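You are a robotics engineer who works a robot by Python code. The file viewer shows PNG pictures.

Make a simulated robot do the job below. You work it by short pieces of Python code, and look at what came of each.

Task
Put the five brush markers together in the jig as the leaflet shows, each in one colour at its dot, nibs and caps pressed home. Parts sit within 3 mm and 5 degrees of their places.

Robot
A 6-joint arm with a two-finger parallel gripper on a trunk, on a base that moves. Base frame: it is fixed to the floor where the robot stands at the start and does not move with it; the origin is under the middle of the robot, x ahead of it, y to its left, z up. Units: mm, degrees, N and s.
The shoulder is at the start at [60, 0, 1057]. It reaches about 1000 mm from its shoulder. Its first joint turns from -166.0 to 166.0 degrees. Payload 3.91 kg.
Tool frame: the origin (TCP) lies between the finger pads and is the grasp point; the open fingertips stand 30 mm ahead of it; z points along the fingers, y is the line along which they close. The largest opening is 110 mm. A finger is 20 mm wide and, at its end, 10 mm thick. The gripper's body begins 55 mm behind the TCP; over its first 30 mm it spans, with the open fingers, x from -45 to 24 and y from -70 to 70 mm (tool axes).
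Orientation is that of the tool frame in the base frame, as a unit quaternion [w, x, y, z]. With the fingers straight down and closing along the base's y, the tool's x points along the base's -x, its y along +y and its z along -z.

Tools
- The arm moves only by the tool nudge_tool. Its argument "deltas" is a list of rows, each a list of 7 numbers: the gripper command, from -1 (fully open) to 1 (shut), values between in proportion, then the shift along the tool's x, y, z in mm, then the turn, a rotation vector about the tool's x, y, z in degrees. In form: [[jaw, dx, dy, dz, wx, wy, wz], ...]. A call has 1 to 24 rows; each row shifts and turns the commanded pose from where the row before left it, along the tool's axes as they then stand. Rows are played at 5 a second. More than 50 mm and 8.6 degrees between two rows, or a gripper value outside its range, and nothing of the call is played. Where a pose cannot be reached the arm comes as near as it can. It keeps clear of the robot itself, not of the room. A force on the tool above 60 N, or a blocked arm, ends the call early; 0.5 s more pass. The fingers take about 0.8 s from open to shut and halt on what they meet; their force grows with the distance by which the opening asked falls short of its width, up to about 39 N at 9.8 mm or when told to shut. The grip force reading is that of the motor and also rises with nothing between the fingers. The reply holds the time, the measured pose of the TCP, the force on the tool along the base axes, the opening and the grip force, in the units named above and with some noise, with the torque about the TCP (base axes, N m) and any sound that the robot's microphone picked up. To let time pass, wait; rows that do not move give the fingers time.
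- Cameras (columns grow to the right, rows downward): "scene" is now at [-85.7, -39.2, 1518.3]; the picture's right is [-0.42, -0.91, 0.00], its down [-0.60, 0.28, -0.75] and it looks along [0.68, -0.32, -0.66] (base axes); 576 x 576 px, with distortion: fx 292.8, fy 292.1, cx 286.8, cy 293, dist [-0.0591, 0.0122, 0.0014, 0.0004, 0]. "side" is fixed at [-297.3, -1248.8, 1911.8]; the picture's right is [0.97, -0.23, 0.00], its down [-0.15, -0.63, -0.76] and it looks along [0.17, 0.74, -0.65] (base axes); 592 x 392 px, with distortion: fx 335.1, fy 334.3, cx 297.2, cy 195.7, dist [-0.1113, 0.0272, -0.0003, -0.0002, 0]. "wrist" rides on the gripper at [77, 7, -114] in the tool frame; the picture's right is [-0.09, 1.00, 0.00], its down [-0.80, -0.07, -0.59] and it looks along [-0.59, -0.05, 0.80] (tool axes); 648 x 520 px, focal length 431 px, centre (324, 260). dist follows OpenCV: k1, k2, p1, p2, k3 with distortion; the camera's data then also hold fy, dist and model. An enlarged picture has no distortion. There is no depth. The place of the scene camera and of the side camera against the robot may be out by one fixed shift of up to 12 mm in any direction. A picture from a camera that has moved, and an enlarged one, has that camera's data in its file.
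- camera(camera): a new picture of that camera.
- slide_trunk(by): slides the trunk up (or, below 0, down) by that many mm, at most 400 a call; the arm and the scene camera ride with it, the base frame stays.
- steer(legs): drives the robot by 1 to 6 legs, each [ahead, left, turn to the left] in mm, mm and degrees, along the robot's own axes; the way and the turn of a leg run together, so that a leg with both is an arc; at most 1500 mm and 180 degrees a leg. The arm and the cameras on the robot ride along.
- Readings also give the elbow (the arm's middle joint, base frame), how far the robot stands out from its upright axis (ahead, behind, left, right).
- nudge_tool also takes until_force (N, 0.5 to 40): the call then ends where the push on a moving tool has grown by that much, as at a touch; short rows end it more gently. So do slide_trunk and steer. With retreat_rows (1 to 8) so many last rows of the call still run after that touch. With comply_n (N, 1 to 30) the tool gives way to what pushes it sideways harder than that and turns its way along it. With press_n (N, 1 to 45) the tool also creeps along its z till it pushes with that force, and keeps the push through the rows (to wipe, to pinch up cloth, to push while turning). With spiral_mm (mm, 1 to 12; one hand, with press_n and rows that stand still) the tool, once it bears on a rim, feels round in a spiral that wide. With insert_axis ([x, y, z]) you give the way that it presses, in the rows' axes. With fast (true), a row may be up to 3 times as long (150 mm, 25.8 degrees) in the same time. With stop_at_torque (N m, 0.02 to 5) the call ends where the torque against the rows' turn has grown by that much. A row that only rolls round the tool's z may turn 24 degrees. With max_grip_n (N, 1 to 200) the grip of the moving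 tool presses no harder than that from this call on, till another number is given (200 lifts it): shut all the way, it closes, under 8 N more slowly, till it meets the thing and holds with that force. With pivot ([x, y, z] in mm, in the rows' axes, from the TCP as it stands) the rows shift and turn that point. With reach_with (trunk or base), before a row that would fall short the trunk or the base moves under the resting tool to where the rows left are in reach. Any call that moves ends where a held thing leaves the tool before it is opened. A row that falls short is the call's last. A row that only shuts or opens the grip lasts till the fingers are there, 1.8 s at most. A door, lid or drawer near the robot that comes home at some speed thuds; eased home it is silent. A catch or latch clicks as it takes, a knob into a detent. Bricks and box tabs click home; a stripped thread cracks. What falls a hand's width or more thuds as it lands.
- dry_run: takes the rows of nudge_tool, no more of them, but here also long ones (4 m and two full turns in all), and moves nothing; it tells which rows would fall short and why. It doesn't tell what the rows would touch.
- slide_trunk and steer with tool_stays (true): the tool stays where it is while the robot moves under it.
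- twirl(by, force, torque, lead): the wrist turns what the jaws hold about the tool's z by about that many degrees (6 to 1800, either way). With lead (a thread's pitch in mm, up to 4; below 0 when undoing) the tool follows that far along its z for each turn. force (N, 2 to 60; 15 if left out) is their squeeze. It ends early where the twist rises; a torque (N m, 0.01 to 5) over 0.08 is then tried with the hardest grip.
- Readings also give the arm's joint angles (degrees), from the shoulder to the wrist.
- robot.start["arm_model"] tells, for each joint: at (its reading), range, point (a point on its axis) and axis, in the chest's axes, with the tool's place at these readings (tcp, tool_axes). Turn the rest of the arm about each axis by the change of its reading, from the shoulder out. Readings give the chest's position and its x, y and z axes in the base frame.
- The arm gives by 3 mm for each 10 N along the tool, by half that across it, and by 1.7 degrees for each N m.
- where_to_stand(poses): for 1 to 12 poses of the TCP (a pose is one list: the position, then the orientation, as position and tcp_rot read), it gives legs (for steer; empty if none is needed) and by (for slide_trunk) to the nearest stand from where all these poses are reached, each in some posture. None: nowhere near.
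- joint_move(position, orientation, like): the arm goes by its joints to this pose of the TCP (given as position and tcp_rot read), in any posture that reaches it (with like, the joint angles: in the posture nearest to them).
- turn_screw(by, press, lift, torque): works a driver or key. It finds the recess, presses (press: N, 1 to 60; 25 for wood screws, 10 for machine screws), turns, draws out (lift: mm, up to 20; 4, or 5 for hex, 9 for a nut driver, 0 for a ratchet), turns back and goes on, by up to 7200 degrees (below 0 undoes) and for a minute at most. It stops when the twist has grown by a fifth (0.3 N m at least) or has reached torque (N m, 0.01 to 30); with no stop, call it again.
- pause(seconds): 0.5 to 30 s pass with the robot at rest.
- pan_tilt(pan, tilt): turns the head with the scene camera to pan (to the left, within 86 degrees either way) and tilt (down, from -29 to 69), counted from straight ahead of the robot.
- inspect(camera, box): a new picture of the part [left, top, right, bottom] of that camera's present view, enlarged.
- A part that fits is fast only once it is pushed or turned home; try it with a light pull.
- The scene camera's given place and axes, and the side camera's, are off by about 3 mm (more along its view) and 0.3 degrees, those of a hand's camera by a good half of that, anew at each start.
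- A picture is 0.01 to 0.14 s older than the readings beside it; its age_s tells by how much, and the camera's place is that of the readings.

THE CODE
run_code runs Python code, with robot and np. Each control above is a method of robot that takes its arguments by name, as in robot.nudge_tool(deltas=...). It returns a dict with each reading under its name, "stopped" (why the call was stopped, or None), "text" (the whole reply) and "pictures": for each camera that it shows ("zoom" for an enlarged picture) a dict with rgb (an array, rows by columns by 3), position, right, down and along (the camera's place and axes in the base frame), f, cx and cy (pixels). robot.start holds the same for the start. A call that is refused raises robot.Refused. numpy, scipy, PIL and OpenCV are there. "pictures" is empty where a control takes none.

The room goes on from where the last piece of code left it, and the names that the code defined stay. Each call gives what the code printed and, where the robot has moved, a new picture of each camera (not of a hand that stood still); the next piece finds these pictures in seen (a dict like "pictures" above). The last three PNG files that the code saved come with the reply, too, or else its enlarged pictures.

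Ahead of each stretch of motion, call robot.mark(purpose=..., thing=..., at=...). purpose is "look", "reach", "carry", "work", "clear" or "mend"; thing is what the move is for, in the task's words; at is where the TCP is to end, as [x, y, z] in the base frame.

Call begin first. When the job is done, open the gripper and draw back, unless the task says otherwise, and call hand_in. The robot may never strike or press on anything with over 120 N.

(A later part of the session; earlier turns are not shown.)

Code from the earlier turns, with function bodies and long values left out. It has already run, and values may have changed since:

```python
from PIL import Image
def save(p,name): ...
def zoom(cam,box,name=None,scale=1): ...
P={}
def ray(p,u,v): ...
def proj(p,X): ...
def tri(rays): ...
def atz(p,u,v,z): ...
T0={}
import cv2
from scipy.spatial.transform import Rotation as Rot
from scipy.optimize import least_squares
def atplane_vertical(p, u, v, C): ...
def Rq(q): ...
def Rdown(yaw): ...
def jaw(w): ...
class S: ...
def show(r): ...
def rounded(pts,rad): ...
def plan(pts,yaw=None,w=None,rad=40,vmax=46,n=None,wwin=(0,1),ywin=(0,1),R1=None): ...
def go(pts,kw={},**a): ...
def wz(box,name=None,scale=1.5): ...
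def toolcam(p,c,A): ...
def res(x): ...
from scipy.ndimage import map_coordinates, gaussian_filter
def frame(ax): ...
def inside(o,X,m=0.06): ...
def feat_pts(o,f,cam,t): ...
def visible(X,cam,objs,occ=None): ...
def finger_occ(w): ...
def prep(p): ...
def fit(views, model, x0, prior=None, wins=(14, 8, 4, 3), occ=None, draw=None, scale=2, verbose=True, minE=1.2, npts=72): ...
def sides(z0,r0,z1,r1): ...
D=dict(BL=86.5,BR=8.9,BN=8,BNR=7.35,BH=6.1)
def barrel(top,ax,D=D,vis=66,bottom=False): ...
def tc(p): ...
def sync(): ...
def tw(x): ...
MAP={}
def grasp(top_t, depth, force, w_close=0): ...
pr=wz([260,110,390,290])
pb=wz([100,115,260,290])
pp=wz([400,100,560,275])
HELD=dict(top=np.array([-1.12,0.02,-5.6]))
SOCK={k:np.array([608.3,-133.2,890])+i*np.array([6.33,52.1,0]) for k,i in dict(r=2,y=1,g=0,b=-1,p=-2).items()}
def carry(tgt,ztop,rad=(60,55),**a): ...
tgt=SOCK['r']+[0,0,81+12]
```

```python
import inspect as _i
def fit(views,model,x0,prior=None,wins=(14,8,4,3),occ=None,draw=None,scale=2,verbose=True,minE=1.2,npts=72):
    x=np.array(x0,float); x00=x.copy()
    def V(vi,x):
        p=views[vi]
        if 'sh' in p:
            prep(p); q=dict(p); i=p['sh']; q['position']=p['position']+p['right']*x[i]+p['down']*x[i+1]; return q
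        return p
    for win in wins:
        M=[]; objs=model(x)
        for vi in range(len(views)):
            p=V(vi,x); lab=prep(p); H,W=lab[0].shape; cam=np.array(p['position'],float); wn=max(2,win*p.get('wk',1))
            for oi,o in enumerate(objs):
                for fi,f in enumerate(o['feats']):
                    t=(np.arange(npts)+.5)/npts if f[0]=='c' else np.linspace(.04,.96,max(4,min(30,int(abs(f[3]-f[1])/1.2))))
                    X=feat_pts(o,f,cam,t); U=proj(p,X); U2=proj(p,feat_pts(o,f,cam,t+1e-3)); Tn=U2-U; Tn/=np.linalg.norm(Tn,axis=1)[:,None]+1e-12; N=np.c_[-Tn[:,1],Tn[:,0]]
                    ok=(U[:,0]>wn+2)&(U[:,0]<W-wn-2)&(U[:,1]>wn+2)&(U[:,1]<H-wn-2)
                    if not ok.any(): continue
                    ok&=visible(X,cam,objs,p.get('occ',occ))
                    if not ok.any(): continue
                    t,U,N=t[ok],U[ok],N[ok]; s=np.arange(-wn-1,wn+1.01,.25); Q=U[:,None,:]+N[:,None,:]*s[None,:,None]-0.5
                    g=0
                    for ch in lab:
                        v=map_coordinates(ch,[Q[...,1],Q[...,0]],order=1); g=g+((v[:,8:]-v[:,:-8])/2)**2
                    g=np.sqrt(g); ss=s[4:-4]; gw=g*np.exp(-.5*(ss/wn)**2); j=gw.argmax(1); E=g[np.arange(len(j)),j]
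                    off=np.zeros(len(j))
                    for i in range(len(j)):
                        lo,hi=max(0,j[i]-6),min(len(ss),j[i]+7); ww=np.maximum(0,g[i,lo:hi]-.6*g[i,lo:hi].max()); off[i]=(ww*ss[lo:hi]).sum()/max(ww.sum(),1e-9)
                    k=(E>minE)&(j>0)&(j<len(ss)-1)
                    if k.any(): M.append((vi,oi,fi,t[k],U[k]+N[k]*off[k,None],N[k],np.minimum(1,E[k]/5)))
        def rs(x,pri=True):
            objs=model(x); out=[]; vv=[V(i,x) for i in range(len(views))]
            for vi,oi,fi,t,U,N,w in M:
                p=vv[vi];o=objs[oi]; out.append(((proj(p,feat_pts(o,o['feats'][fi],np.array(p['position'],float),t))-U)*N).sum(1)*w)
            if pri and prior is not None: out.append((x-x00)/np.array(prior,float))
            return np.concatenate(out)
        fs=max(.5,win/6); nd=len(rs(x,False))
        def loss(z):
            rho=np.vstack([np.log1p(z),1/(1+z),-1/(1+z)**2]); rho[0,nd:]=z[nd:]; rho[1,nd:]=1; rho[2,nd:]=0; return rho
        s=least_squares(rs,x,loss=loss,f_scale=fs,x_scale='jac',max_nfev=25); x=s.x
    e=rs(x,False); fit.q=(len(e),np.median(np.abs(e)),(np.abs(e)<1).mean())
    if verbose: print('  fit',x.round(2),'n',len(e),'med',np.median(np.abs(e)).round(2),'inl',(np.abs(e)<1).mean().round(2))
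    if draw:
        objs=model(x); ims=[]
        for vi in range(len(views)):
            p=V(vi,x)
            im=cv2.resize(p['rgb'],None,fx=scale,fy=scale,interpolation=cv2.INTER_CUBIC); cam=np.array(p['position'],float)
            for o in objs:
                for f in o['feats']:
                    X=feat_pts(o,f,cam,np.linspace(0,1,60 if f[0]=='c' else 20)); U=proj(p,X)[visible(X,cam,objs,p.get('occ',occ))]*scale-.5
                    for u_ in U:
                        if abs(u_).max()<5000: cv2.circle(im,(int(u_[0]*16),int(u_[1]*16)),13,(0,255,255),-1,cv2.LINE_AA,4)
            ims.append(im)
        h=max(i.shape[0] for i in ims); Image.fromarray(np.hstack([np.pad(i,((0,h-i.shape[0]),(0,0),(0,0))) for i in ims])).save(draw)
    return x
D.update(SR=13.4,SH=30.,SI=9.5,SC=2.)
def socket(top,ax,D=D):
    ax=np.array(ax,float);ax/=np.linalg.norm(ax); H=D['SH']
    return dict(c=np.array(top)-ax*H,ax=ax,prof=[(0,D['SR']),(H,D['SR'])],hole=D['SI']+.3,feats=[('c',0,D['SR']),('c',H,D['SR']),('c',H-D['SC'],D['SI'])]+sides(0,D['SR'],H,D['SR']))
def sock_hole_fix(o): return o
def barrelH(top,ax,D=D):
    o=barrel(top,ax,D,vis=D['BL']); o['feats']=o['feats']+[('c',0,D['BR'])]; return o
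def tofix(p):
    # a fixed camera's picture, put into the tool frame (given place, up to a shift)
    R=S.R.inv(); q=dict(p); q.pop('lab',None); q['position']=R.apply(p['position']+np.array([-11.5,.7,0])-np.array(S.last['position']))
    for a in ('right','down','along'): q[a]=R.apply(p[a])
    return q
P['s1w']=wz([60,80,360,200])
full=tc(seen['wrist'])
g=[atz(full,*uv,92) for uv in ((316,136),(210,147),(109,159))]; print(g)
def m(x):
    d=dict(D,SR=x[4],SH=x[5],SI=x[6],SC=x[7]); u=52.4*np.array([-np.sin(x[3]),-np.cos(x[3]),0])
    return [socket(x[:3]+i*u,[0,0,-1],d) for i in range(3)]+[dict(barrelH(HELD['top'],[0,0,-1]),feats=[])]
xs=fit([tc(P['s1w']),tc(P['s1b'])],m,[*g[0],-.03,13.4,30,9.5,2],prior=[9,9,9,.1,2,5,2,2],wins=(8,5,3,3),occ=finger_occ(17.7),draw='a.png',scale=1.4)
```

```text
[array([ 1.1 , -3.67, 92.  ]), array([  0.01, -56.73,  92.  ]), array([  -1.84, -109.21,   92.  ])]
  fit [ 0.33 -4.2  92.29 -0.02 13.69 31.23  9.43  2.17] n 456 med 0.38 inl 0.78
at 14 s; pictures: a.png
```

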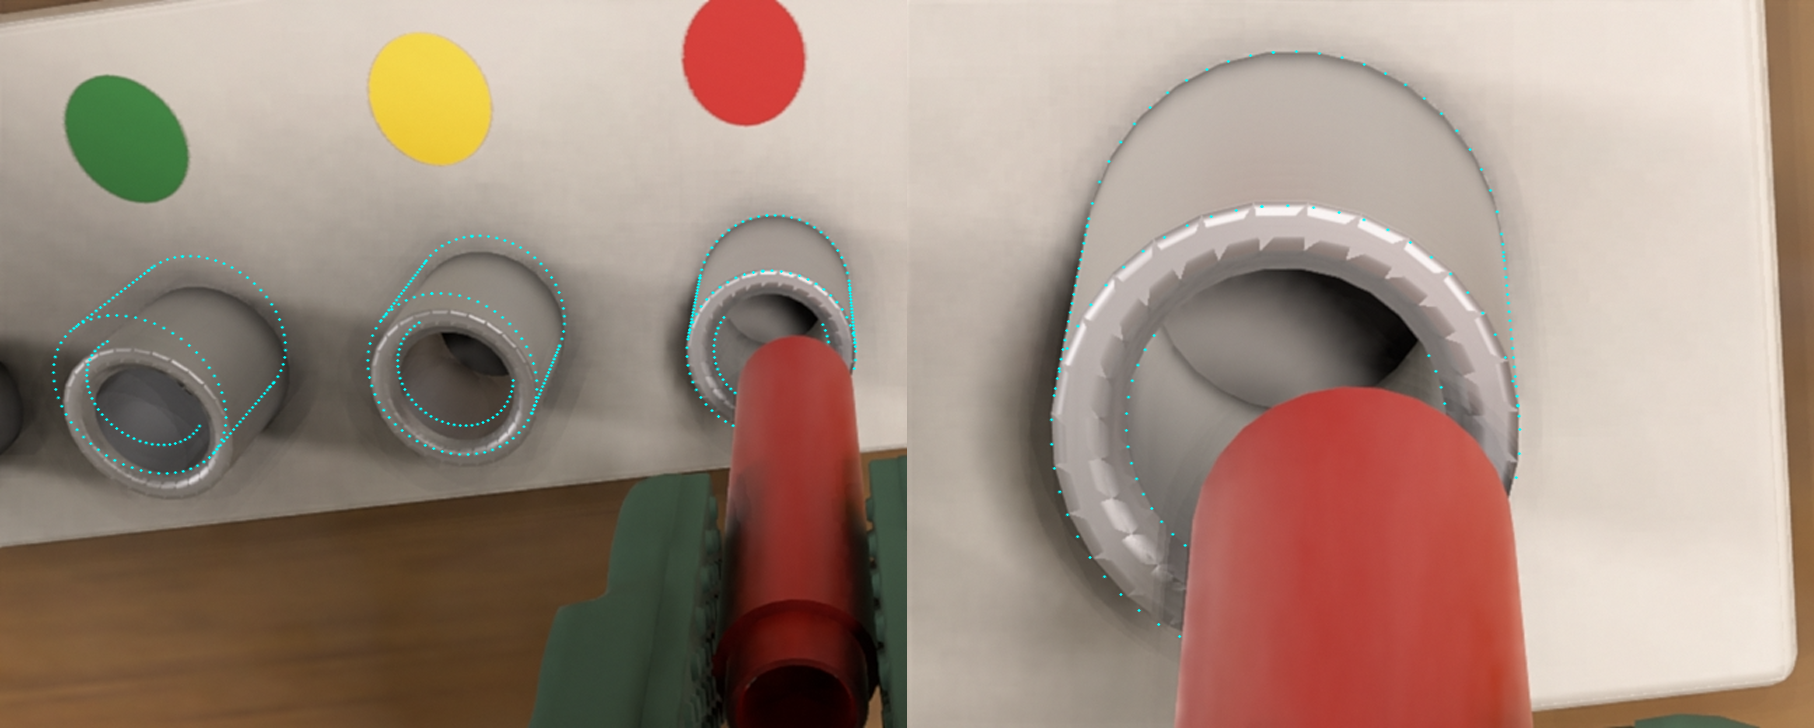

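```python
def inside(o,X,m=0.06):
    d=X-o['c']; ax=o['ax']/np.linalg.norm(o['ax']); z=d@ax; r=np.sqrt(np.maximum(0,(d*d).sum(-1)-z*z))
    pr=np.array(o['prof']); ins=(z>pr[0,0]+m)&(z<pr[-1,0]-m)&(r<np.interp(z,pr[:,0],pr[:,1])-m)
    h=o.get('hole')
    if h is not None:
        if np.isscalar(h): ins&=~(r<h+m)
        else: h=np.array(h); ins&=~(r<np.interp(z,h[:,0],h[:,1])+m)
    return ins
def socket(top,ax,D=D):
    ax=np.array(ax,float);ax/=np.linalg.norm(ax); H=D['SH']
    return dict(c=np.array(top)-ax*H,ax=ax,prof=[(0,D['SR']),(H-.3,D['SR']),(H,D['SR']-.3)],hole=[(0,D['SI']),(H-D['SC'],D['SI']),(H,D['SI']+D['SC'])],feats=[('c',0,D['SR']),('c',H-.3,D['SR']),('c',H-D['SC'],D['SI'])]+sides(0,D['SR'],H,D['SR']))
xs=fit([tc(P['s1w']),tc(P['s1b'])],m,[.33,-4.2,92.3,.028,13.6,31.2,9.43,2.1],prior=[9,9,9,.1,2,5,2,2],wins=(8,5,3,3),occ=finger_occ(17.7),draw='a.png',scale=1.4)
D.update(SR=xs[4],SH=xs[5],SI=xs[6],SC=xs[7])
P['s1t']=wz([260,110,390,290])
sv=tofix(P['s1s']); sv['sh']=9; sv['wk']=.6
def m2(x):
    u=52.4*np.array([-np.sin(xs[3]),-np.cos(xs[3]),0])
    return [socket(x[:3]+i*u,[0,0,-1]) for i in range(3)]+[barrelH(x[3:6],[x[6],x[7],-1],dict(D,BL=x[8]))]
print(proj(sv,xs[:3])*2)
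o,d=ray(sv,508/2,472/2); X=xs[:3]; dd=(X-o)-((X-o)@d)*d; sh=[dd@sv['right'],dd@sv['down']]; print(sh)
x=fit([tc(P['s1b']),tc(P['s1t']),tc(P['s1w']),sv],m2,[*xs[:3],*HELD['top'],0,0,86.5,*sh],prior=[5,5,5,5,5,5,.1,.1,5,10,10],wins=(10,6,4,3),occ=finger_occ(17.7),draw='b.png',scale=1)
ax=np.array([x[6],x[7],-1]);ax/=np.linalg.norm(ax);print('bottom',x[3:6]-ax*x[8],'tilt',np.degrees(x[6:8]))
```

```text
fit [ 0.94 -4.14 90.85  0.03 13.53 30.97  9.35  1.96] n 767 med 0.23 inl 0.91
[506.71 481.54]
[np.float64(-0.30806578931912465), np.float64(3.1549410446241875)]
  fit [ 0.96 -4.14 90.79 -1.58 -0.03 -4.95 -0.    0.   85.69 -1.4   3.11] n 2084 med 0.26 inl 0.91
bottom [-1.5  -0.38 80.74] tilt [-0.05  0.23]
at 14 s; pictures: a.png
```

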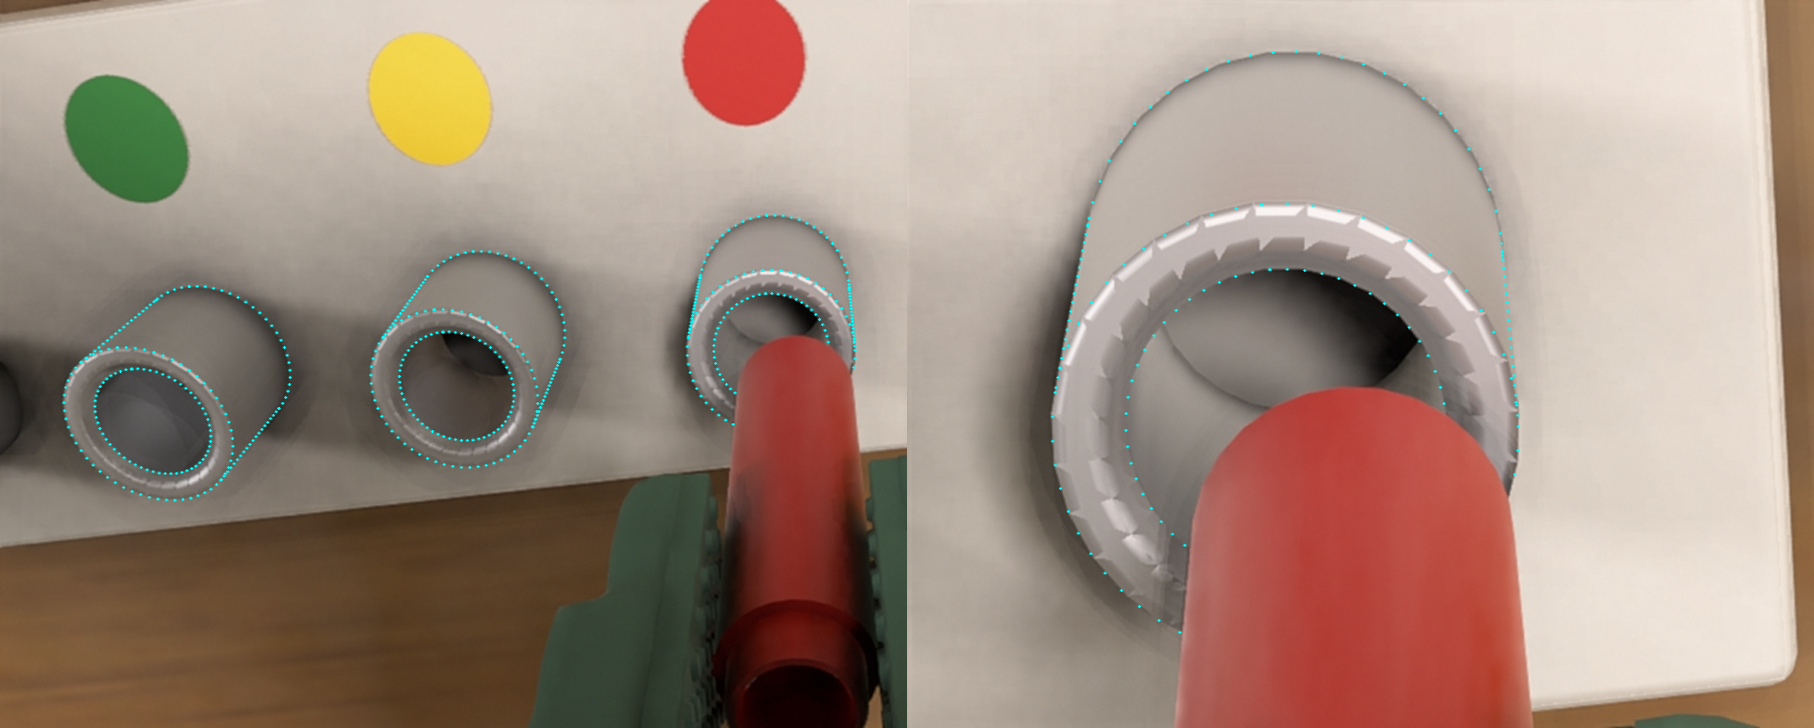

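View /workdir/runs/start0/b.png

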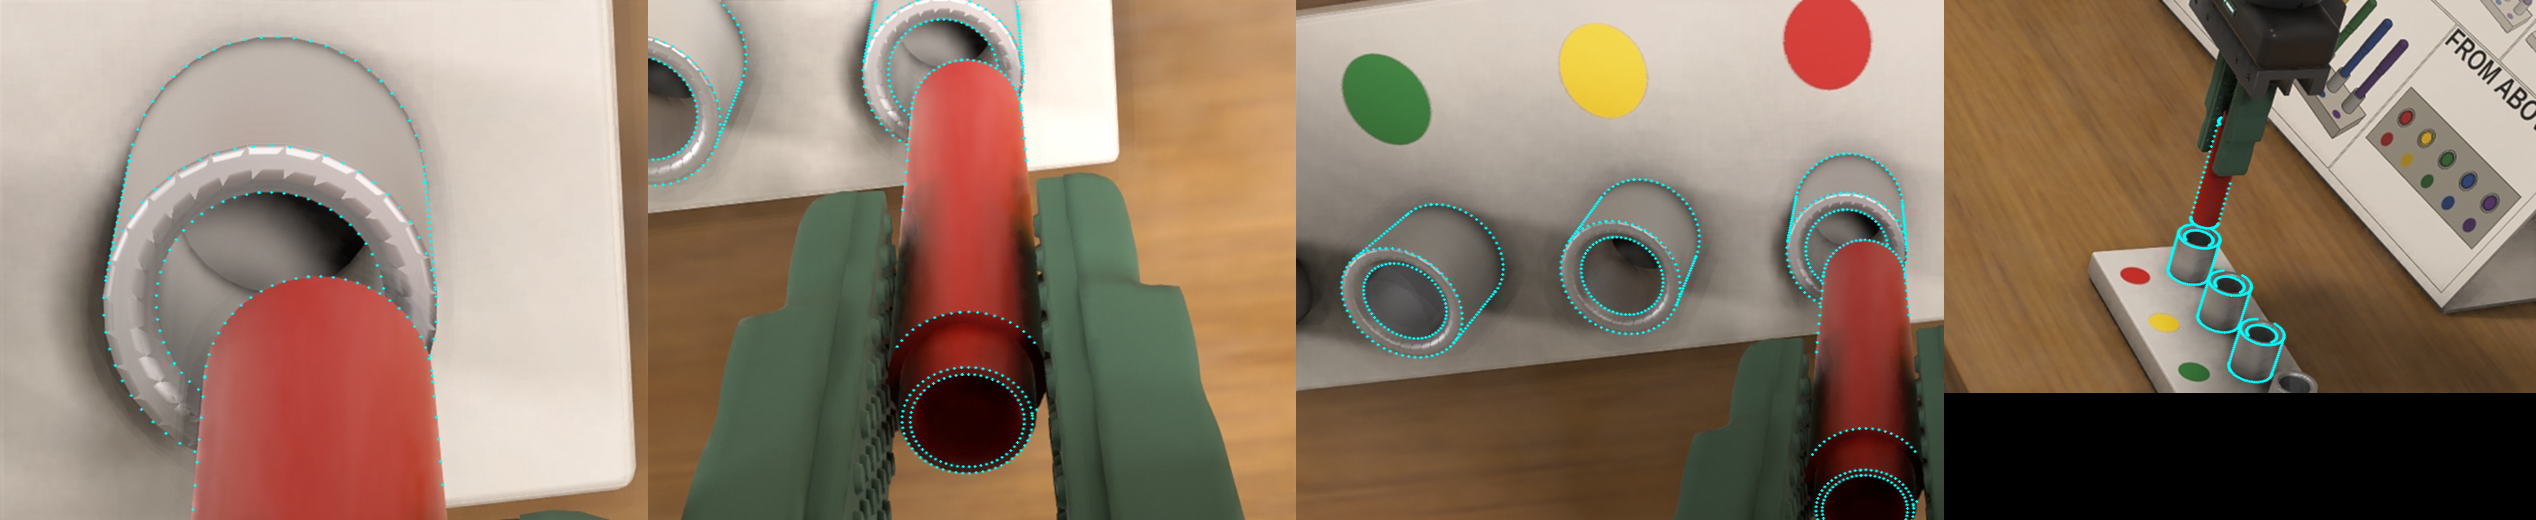

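```python
D['BL']=85.8
sync()
HELD=dict(top=x[3:6].copy(),ax=ax.copy(),bot=x[3:6]-ax*x[8])
u_row=52.4*np.array([-np.sin(xs[3]),-np.cos(xs[3]),0])
for i,k in enumerate('rygbp'): SOCK[k]=tw(x[:3]+i*u_row)
print(SOCK)
d=x[:3]-HELD['bot']; d[2]-=1.5; print(d)
sock_t=x[:3]-d
robot.mark(purpose='carry',thing='red barrel',at=tw(d+[0,0,32]).round(1).tolist())
r=go([tw([d[0],d[1],d[2]*.6]),tw(d)],rad=3,n=3)
pa=wz([270,85,378,171]);pw=wz([60,80,360,200])
def m3(x): return [socket(x[:3]+i*u_row,[0,0,-1]) for i in range(3)]+[dict(barrelH(HELD['top'],HELD['ax']),feats=[])]
x3=fit([tc(pa),tc(pw)],m3,sock_t,prior=[5,5,5],wins=(14,8,4,3),occ=finger_occ(17.7),draw='a.png',scale=1.3)
print('left',x3-HELD['bot'])
```

```text
{'r': array([620.04, -31.25, 890.91]), 'y': array([613.96, -83.3 , 890.91]), 'g': array([ 607.89, -135.34,  890.91]), 'b': array([ 601.81, -187.39,  890.91]), 'p': array([ 595.73, -239.44,  890.91])}
[ 2.46 -3.76  8.55]
t 15.0 pos [617.8, -31.8, 973.0] rot [-0.11  0.11 -8.38] F [-0.6, -0.7, -1.0] T [0.0, 0.01, 0.01] w 17.7 gf 13.9 stop None
    ["joints allow a turn about the tool's z of: [130.0, -210.0]"]
  fit [-1.56  0.37 82.74] n 763 med 0.25 inl 0.89
left [-0.06  0.75  2.  ]
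at 15 s; pictures: scene, wrist, side, a.png
```

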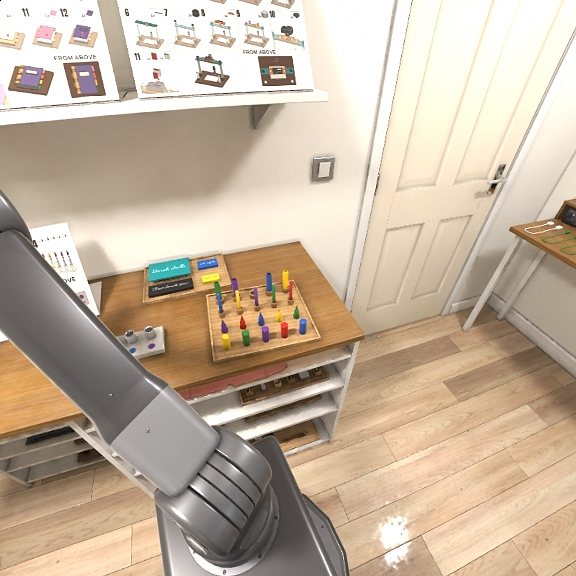

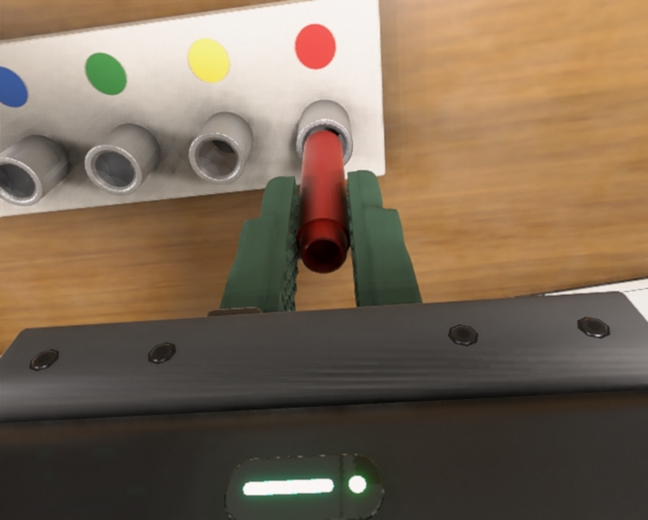

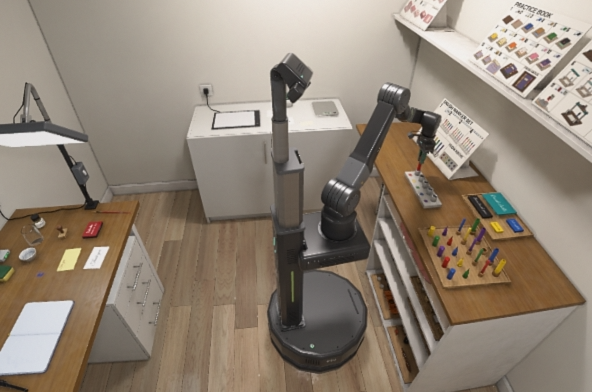

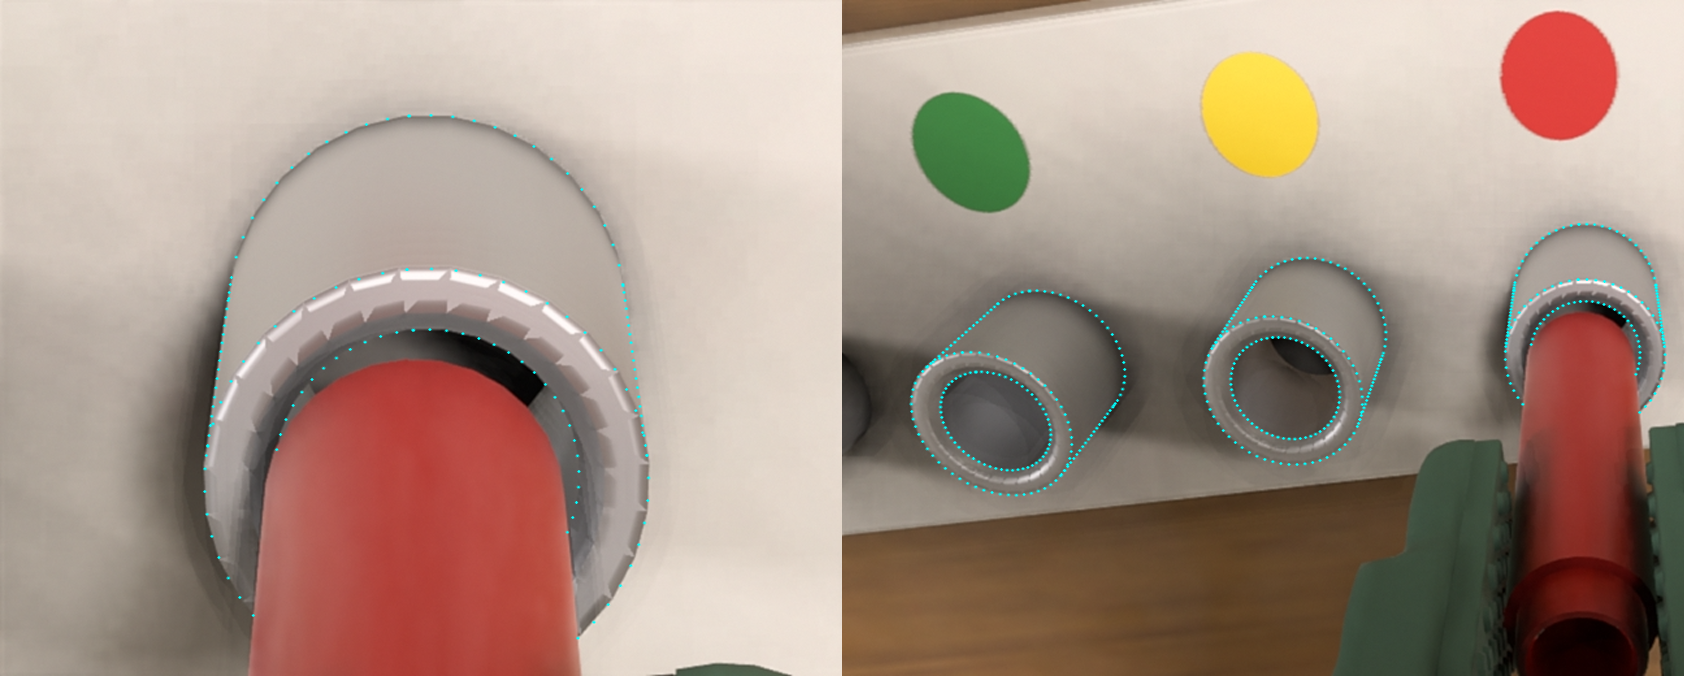

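```python
def raw(rows,**kw):
    r=robot.nudge_tool(deltas=[[float(v) for v in q] for q in rows],**kw); S.jaw=rows[-1][0]
    for q in rows: S.pos=S.pos+S.R.apply(q[1:4]); S.R=S.R*Rot.from_rotvec(q[4:7],degrees=True)
    show(r)
    if r['stopped']: sync()
    return r
sync()
robot.mark(purpose='carry',thing='red barrel',at=tw([0,.6,33]).round(1).tolist())
rows=[[1,-.05,.6,1.5,0,0,0]]+[[1,0,0,dz,0,0,0] for dz in [3,5,5,5,5,4,2.5,1.5,1,1,1,1,1,1,1]]
r=raw(rows,until_force=4)
print(r['text'])
pa=wz([260,100,390,290],'b.png');pw=wz([20,90,360,260])
x3=fit([tc(pa),tc(pw)],m3,x3-[0,.6,33],prior=[5,5,5],wins=(20,14,8,4,3),occ=finger_occ(17.7),draw='a.png',scale=1.3)
print('left',x3-HELD['bot'])
```

```text
t 16.2 pos [619.3, -32.2, 970.7] rot [-0.11  0.11 -8.38] F [-0.1, -0.2, -0.6] T [0.0, 0.0, -0.01] w 17.7 gf 13.0 stop stopped in row 4: the force on the tool changed by as much as was asked; the commanded pose now lies on the row's line, as far along as the tool got
    ["joints allow a turn about the tool's z of: [130.0, -210.0]", "stopped in row 4: the force on the tool changed by as much as was asked; the commanded pose now lies on the row's line, as far along as the tool got"]
clock: 16.2
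position: [619.3, -32.2, 970.7]
tcp_rot: [-0.001, 0.073, 0.997, -0.001]
contact_force: [-0.1, -0.2, -0.6]
ft_torque: [0.0, 0.0, -0.01]
gripper_width: 17.7
gripper_force: 13.0
joint angles: [-34.4, 50.5, 0.0, 63.7, 0.0, 65.8, 42.8]
elbow: [326.5, -155.9, 1366.5]
joints allow a turn about the tool's z of: [130.0, -210.0]
trunk travel left (down, up): [-472.0, 68.0]
robot x, y, heading: [18.9, -321.3, 0.0]
stands out: [650.0, 280.0, 399.0, 280.0]
chest position: [21.2, -321.8, 1057.4]
chest axes: [[1.0, 0.0, -0.0014], [0.0, 1.0, -0.0011], [0.0014, 0.0011, 1.0]]
head pan, tilt: [-25.1, 41.5]
stopped in row 4: the force on the tool changed by as much as was asked; the commanded pose now lies on the row's line, as far along as the tool got
  fit [-2.63 -1.26 46.09] n 272 med 0.85 inl 0.56
left [ -1.13  -0.88 -34.66]
at 16 s; pictures: scene, wrist, side, b.png, a.png
```

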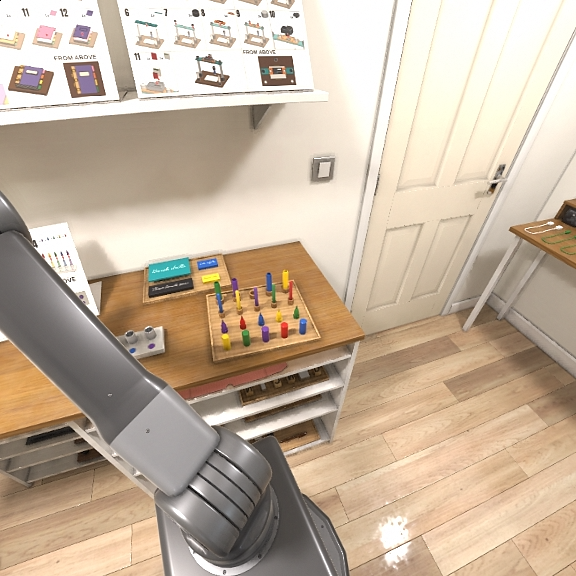

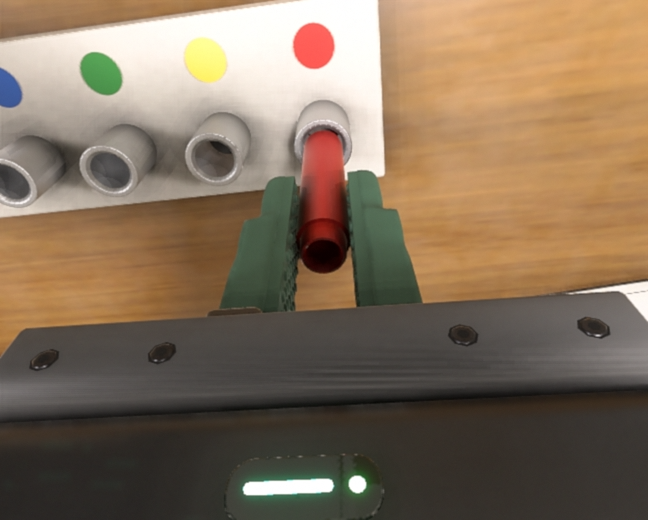

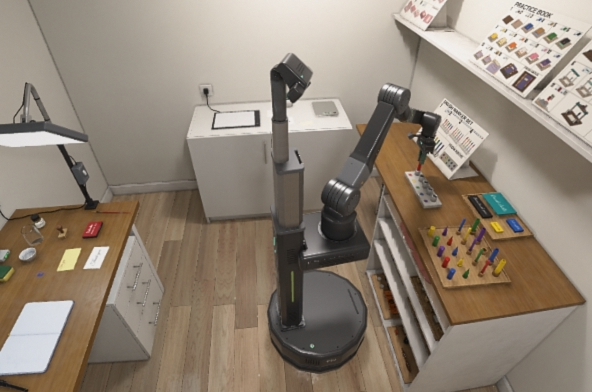

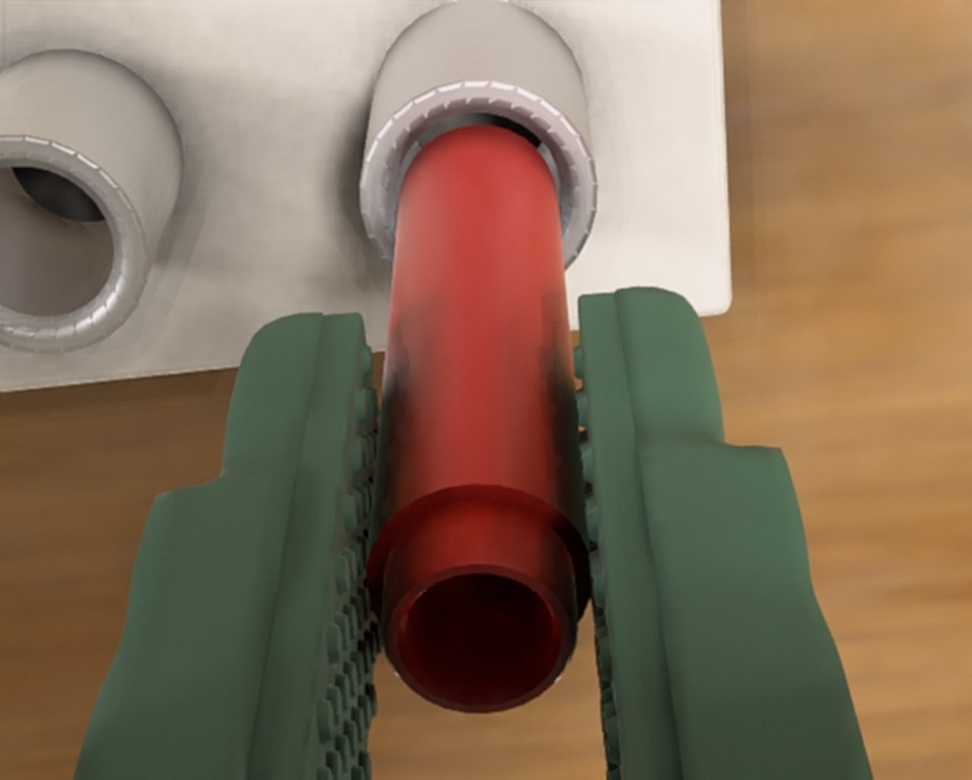

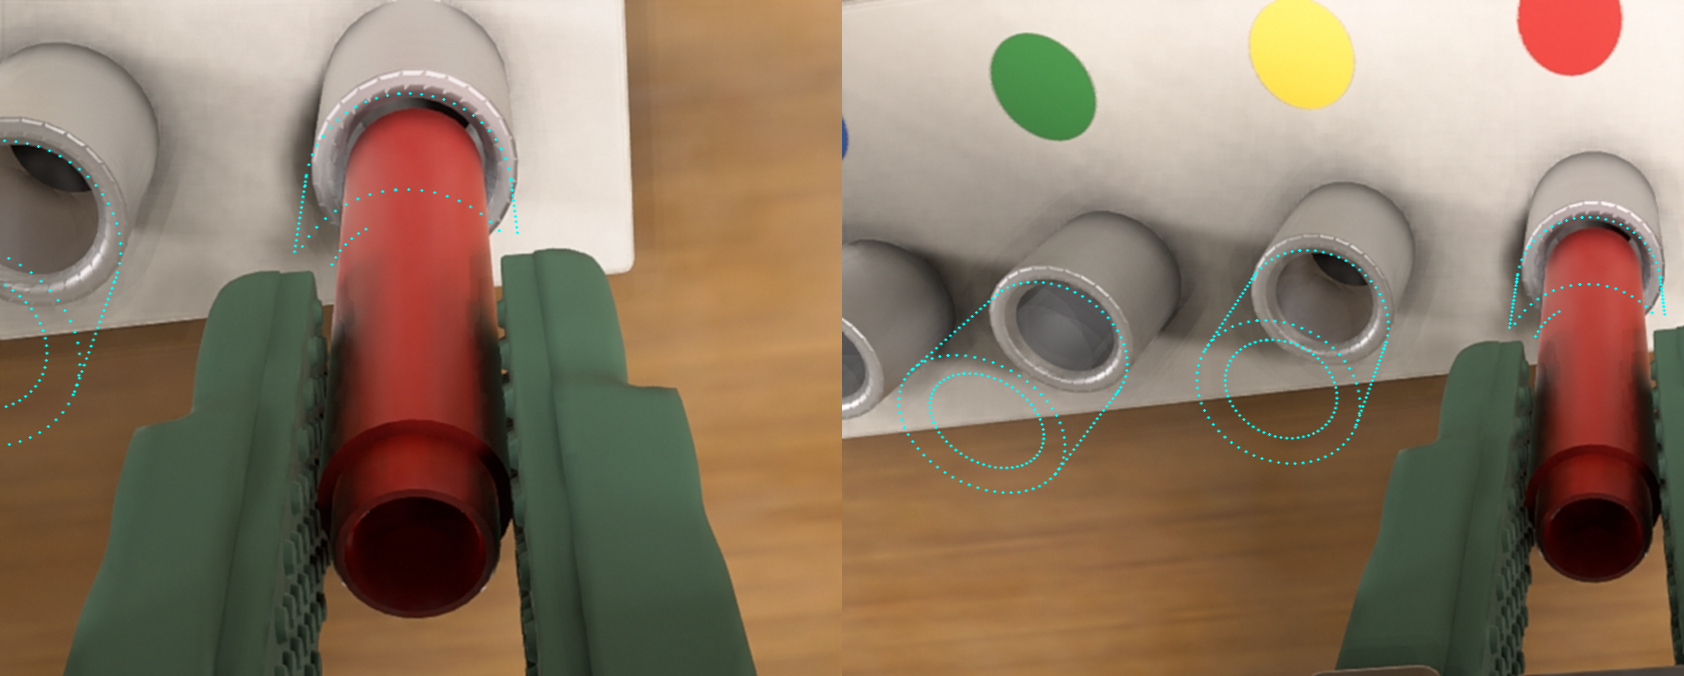

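```python
pa=wz([270,85,378,171]);pw=wz([60,80,360,200]);pt=wz([260,110,390,290]); ps=zoom('side',[398,140,448,190])
x3=fit([tc(pa),tc(pw)],m3,[-1,-.3,80.5],prior=[5,5,5],wins=(14,8,4,3),occ=finger_occ(17.7))
sv=tofix(ps); sv['sh']=9; sv['wk']=.6
o,d=ray(sv,508/2,472/2); X=x3; dd=(X-o)-((X-o)@d)*d; sh=[dd@sv['right'],dd@sv['down']]
x=fit([tc(pa),tc(pt),tc(pw),sv],m2,[*x3,*HELD['top'],0,0,85.8,*sh],prior=[5,5,5,5,5,5,.1,.1,.01,10,10],wins=(10,6,4,3),occ=finger_occ(17.7))
ax=np.array([x[6],x[7],-1]);ax/=np.linalg.norm(ax);print('bottom',x[3:6]-ax*x[8],'tilt',np.degrees(x[6:8]))
Image.fromarray(pa['rgb']).resize((1296,1040),Image.LANCZOS).save('a.png')
Image.fromarray(ps['rgb'][150:300,180:340]).resize((960,900),Image.LANCZOS).save('b.png')
```

```text
fit [-0.61 -0.23 79.43] n 776 med 0.25 inl 0.89
  fit [-0.59 -0.23 79.36 -1.67 -0.06 -4.85 -0.    0.   85.8  -0.8   3.58] n 2090 med 0.3 inl 0.88
bottom [-1.42 -0.31 80.95] tilt [-0.17  0.17]
at 16 s; pictures: a.png, b.png
```

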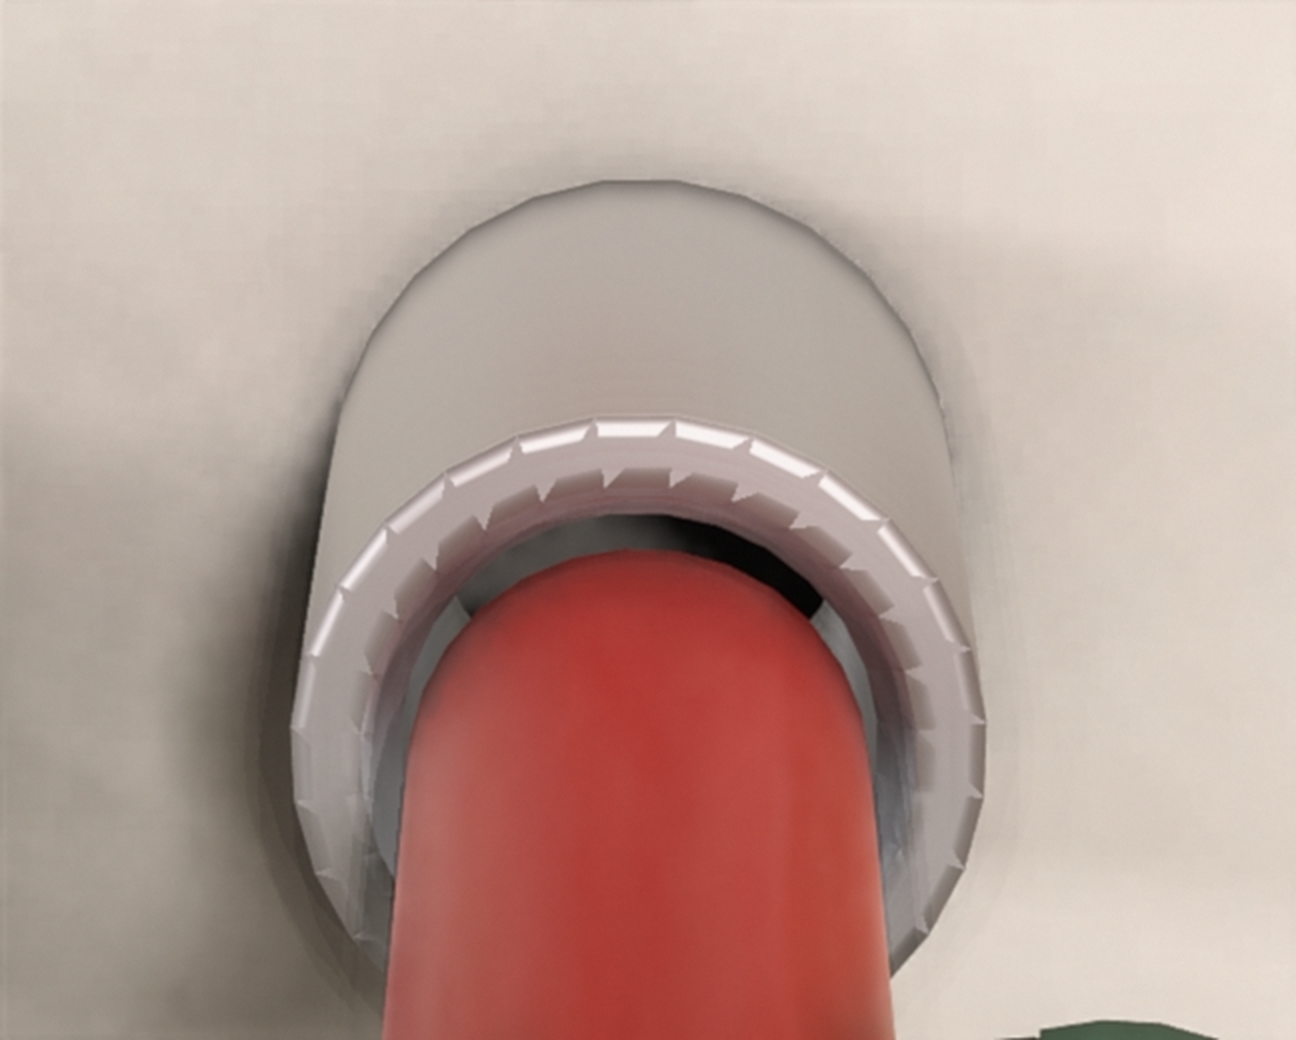

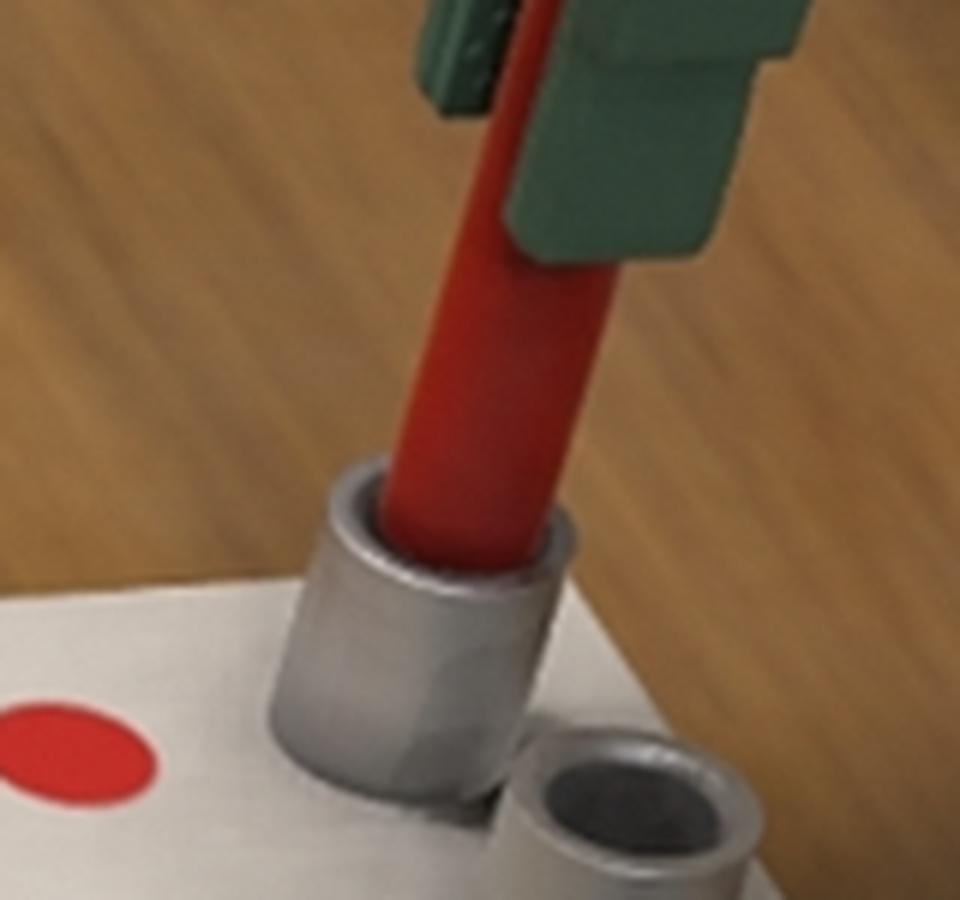

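```python
sync()
robot.mark(purpose='carry',thing='red barrel',at=tw([.8,0,29.5]).round(1).tolist())
rows=[[1,.8,0.05,.3,0,0,0]]+[[1,0,0,dz,0,0,0] for dz in [2,3,5,5,5,4,2.5,1.5,1,1,1,1,1,1,1,1]]
z0=S.pos[2]
r=raw(rows,until_force=7)
pa=wz([260,100,390,290],'b.png');pw=wz([20,90,360,260])
x3=fit([tc(pa),tc(pw)],m3,[-1.4,-.3,79.4-(z0-r['position'][2])],prior=[5,5,5],wins=(14,8,4,3),occ=finger_occ(17.7),draw='a.png',scale=1.3)
print('left',x3-HELD['bot'])
```

```text
t 19.3 pos [618.5, -30.6, 941.5] rot [-0.46 -0.11 -8.38] F [0.5, -2.8, 0.7] T [-0.13, -0.07, 0.0] w 17.7 gf 13.6 stop stopped in row 13: the force on the tool changed by as much as was asked; the commanded pose now lies on the row's line, as far along as the tool got
    ["joints allow a turn about the tool's z of: [130.0, -210.0]", "stopped in row 13: the force on the tool changed by as much as was asked; the commanded pose now lies on the row's line, as far along as the tool got"]
  fit [-1.32 -1.01 51.76] n 792 med 0.31 inl 0.86
left [  0.18  -0.64 -28.99]
at 19 s; pictures: scene, wrist, side, b.png, a.png
```

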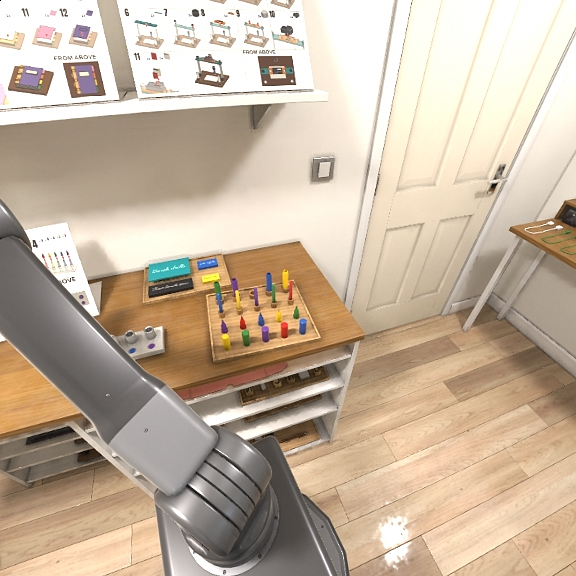

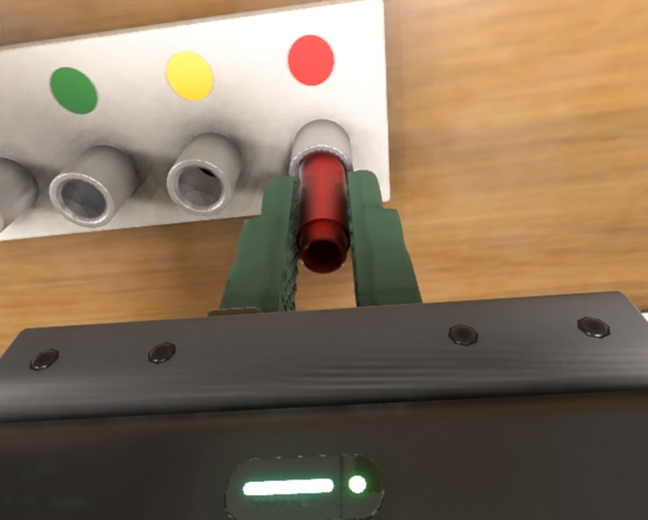

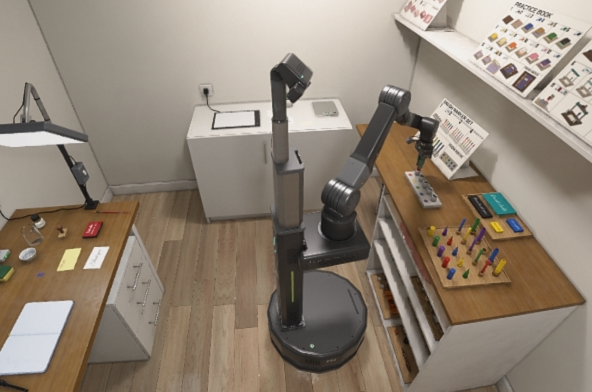

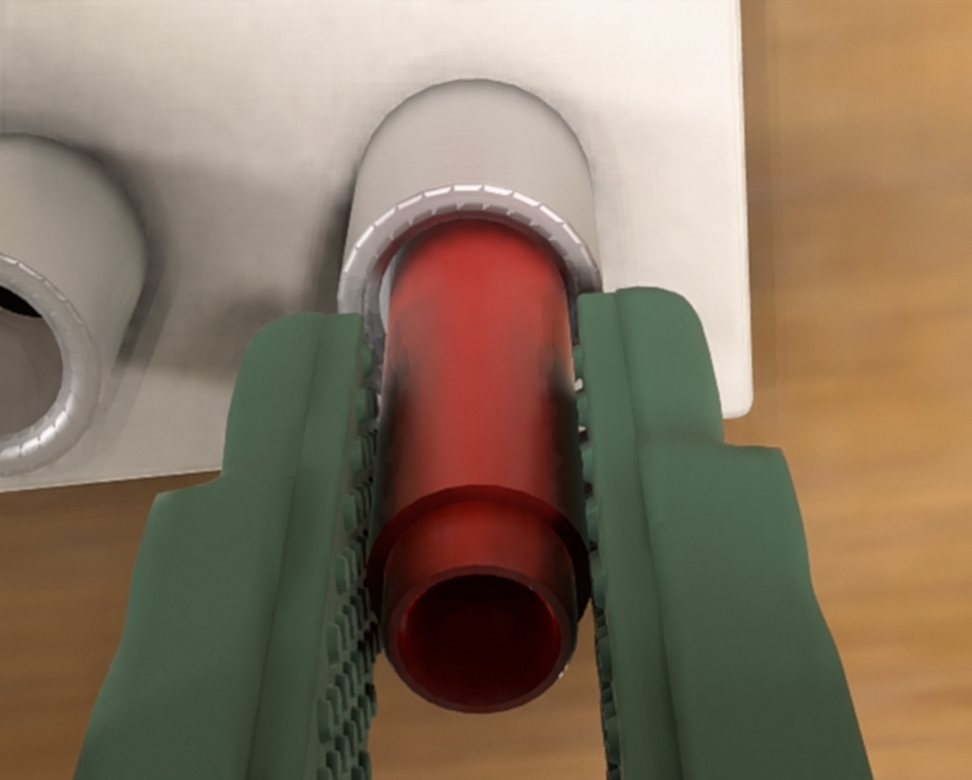

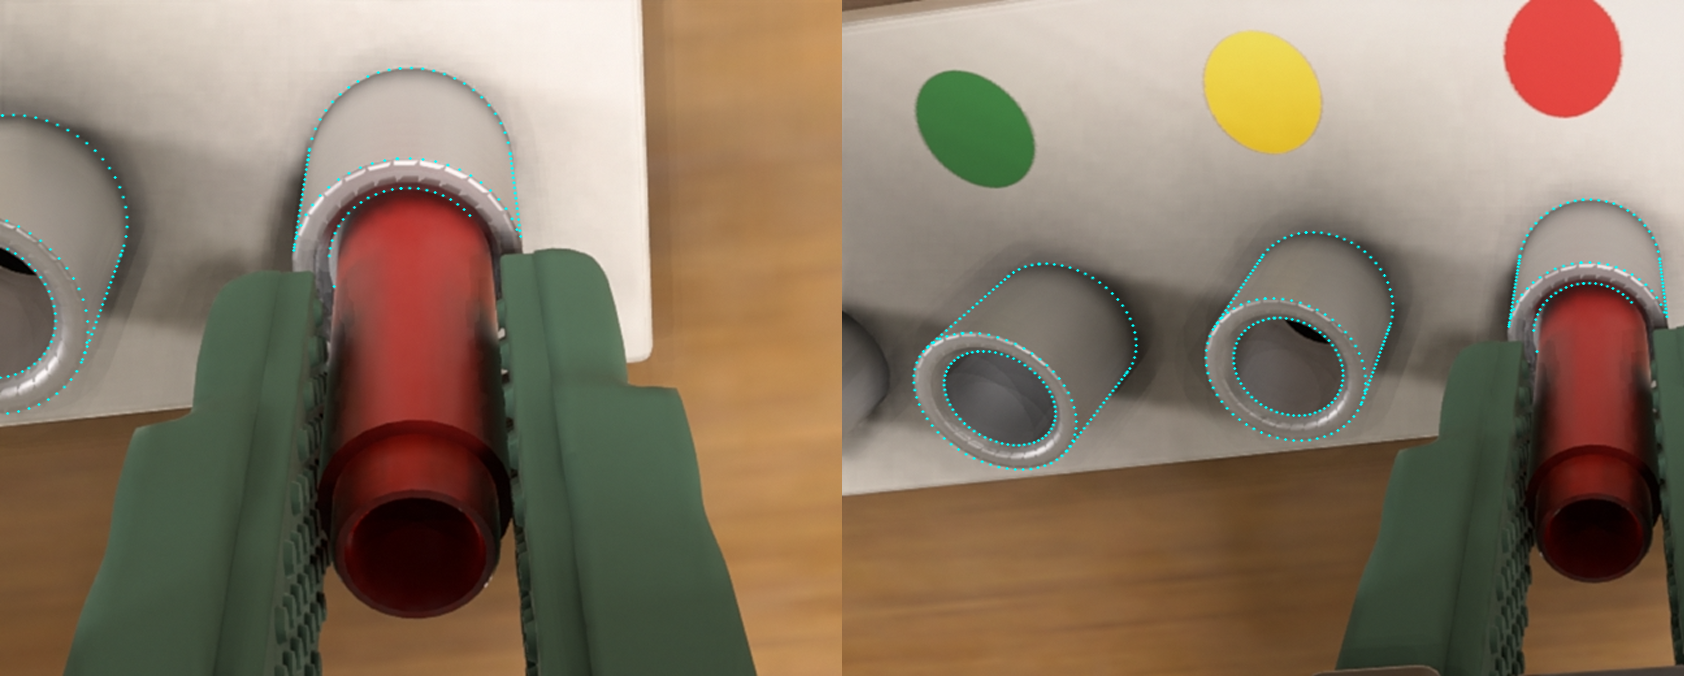

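```python
def leave(tgt,ztop,w_open,w_next=None,rad=(28,22),thing='',nxt=''):
    sync(); p=S.pos.copy()
    robot.mark(purpose='clear',thing=thing,at=[p[0],p[1],ztop])
    r=robot.nudge_tool(deltas=[[jaw(w_open),0,0,0,0,0,0]]); S.jaw=jaw(w_open); show(r)
    robot.mark(purpose='reach',thing=nxt,at=np.round(tgt,1).tolist())
    return go([[p[0],p[1],ztop],[tgt[0],tgt[1],ztop],tgt],rad=list(rad),w=w_next,wwin=(.3,.7))
def boxfor(pts,mar=12):
    U=proj(tc(robot.start['pictures']['wrist']),np.array(pts,float)); lo=U.min(0)-mar; hi=U.max(0)+mar
    c=(lo+hi)/2; w=max(hi[0]-lo[0],(hi[1]-lo[1])*648/520,108); h=w*520/648
    l=np.clip(c[0]-w/2,0,648-w); t=np.clip(c[1]-h/2,0,520-h); return [int(l),int(t),int(l+w),int(t+h)]
def cylbox(top,r,h,mar=10):
    return boxfor([np.array(top)+[sx*r,sy*r,z] for sx in (-1,1) for sy in (-1,1) for z in (0,h)],mar)
def wt(X): return S.R.inv().apply(np.array(X)-np.array(S.last['position']))
def see_barrel(k,draw='a.png'):
    g=wt(MAP['B'+k]); p=tc(wz(cylbox(g,9,66)))
    x=fit([p],lambda x:[barrel(x[:3],[0,0,-1])],g,prior=[5,5,2],wins=(24,16,8),occ=finger_occ(S.last['gripper_width']),verbose=False)
    x=fit([p],lambda x:[barrel(x[:3],[x[3],x[4],-1])],[*x,0,0],prior=[5,5,5,.02,.02],wins=(8,4,3),occ=finger_occ(S.last['gripper_width']),draw=draw,scale=1.2)
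    print('  expected',g,'found',x[:3]); return x[:3]
r=leave(MAP['By']+[0,0,55],1012,36,thing='red barrel',nxt='yellow barrel')
top=see_barrel('y')
p=zoom('scene',[52,300,172,382],'b.png',1.5)
```

```text
t 20.1 pos [617.0, -29.6, 942.2] rot [-0.11 -0.34 -8.49] F [-0.6, -0.1, -0.1] T [0.03, -0.02, -0.02] w 35.6 gf 0.0 stop None
    ['mean force: [-0.36, -1.72, 0.3]', "joints allow a turn about the tool's z of: [130.0, -210.0]"]
t 25.0 pos [626.0, -683.8, 989.4] rot [-0.11  0.11 -8.38] F [0.7, 0.5, 0.3] T [0.02, -0.03, 0.0] w 35.6 gf 0.0 stop None
    ["joints allow a turn about the tool's z of: [190.0, -150.0]"]
  fit [-0.3   1.59 55.29 -0.01 -0.  ] n 252 med 0.14 inl 0.96
  expected [ 0.41 -0.62 56.  ] found [-0.3   1.59 55.29]
at 25 s; pictures: scene, wrist, side, a.png, b.png
```

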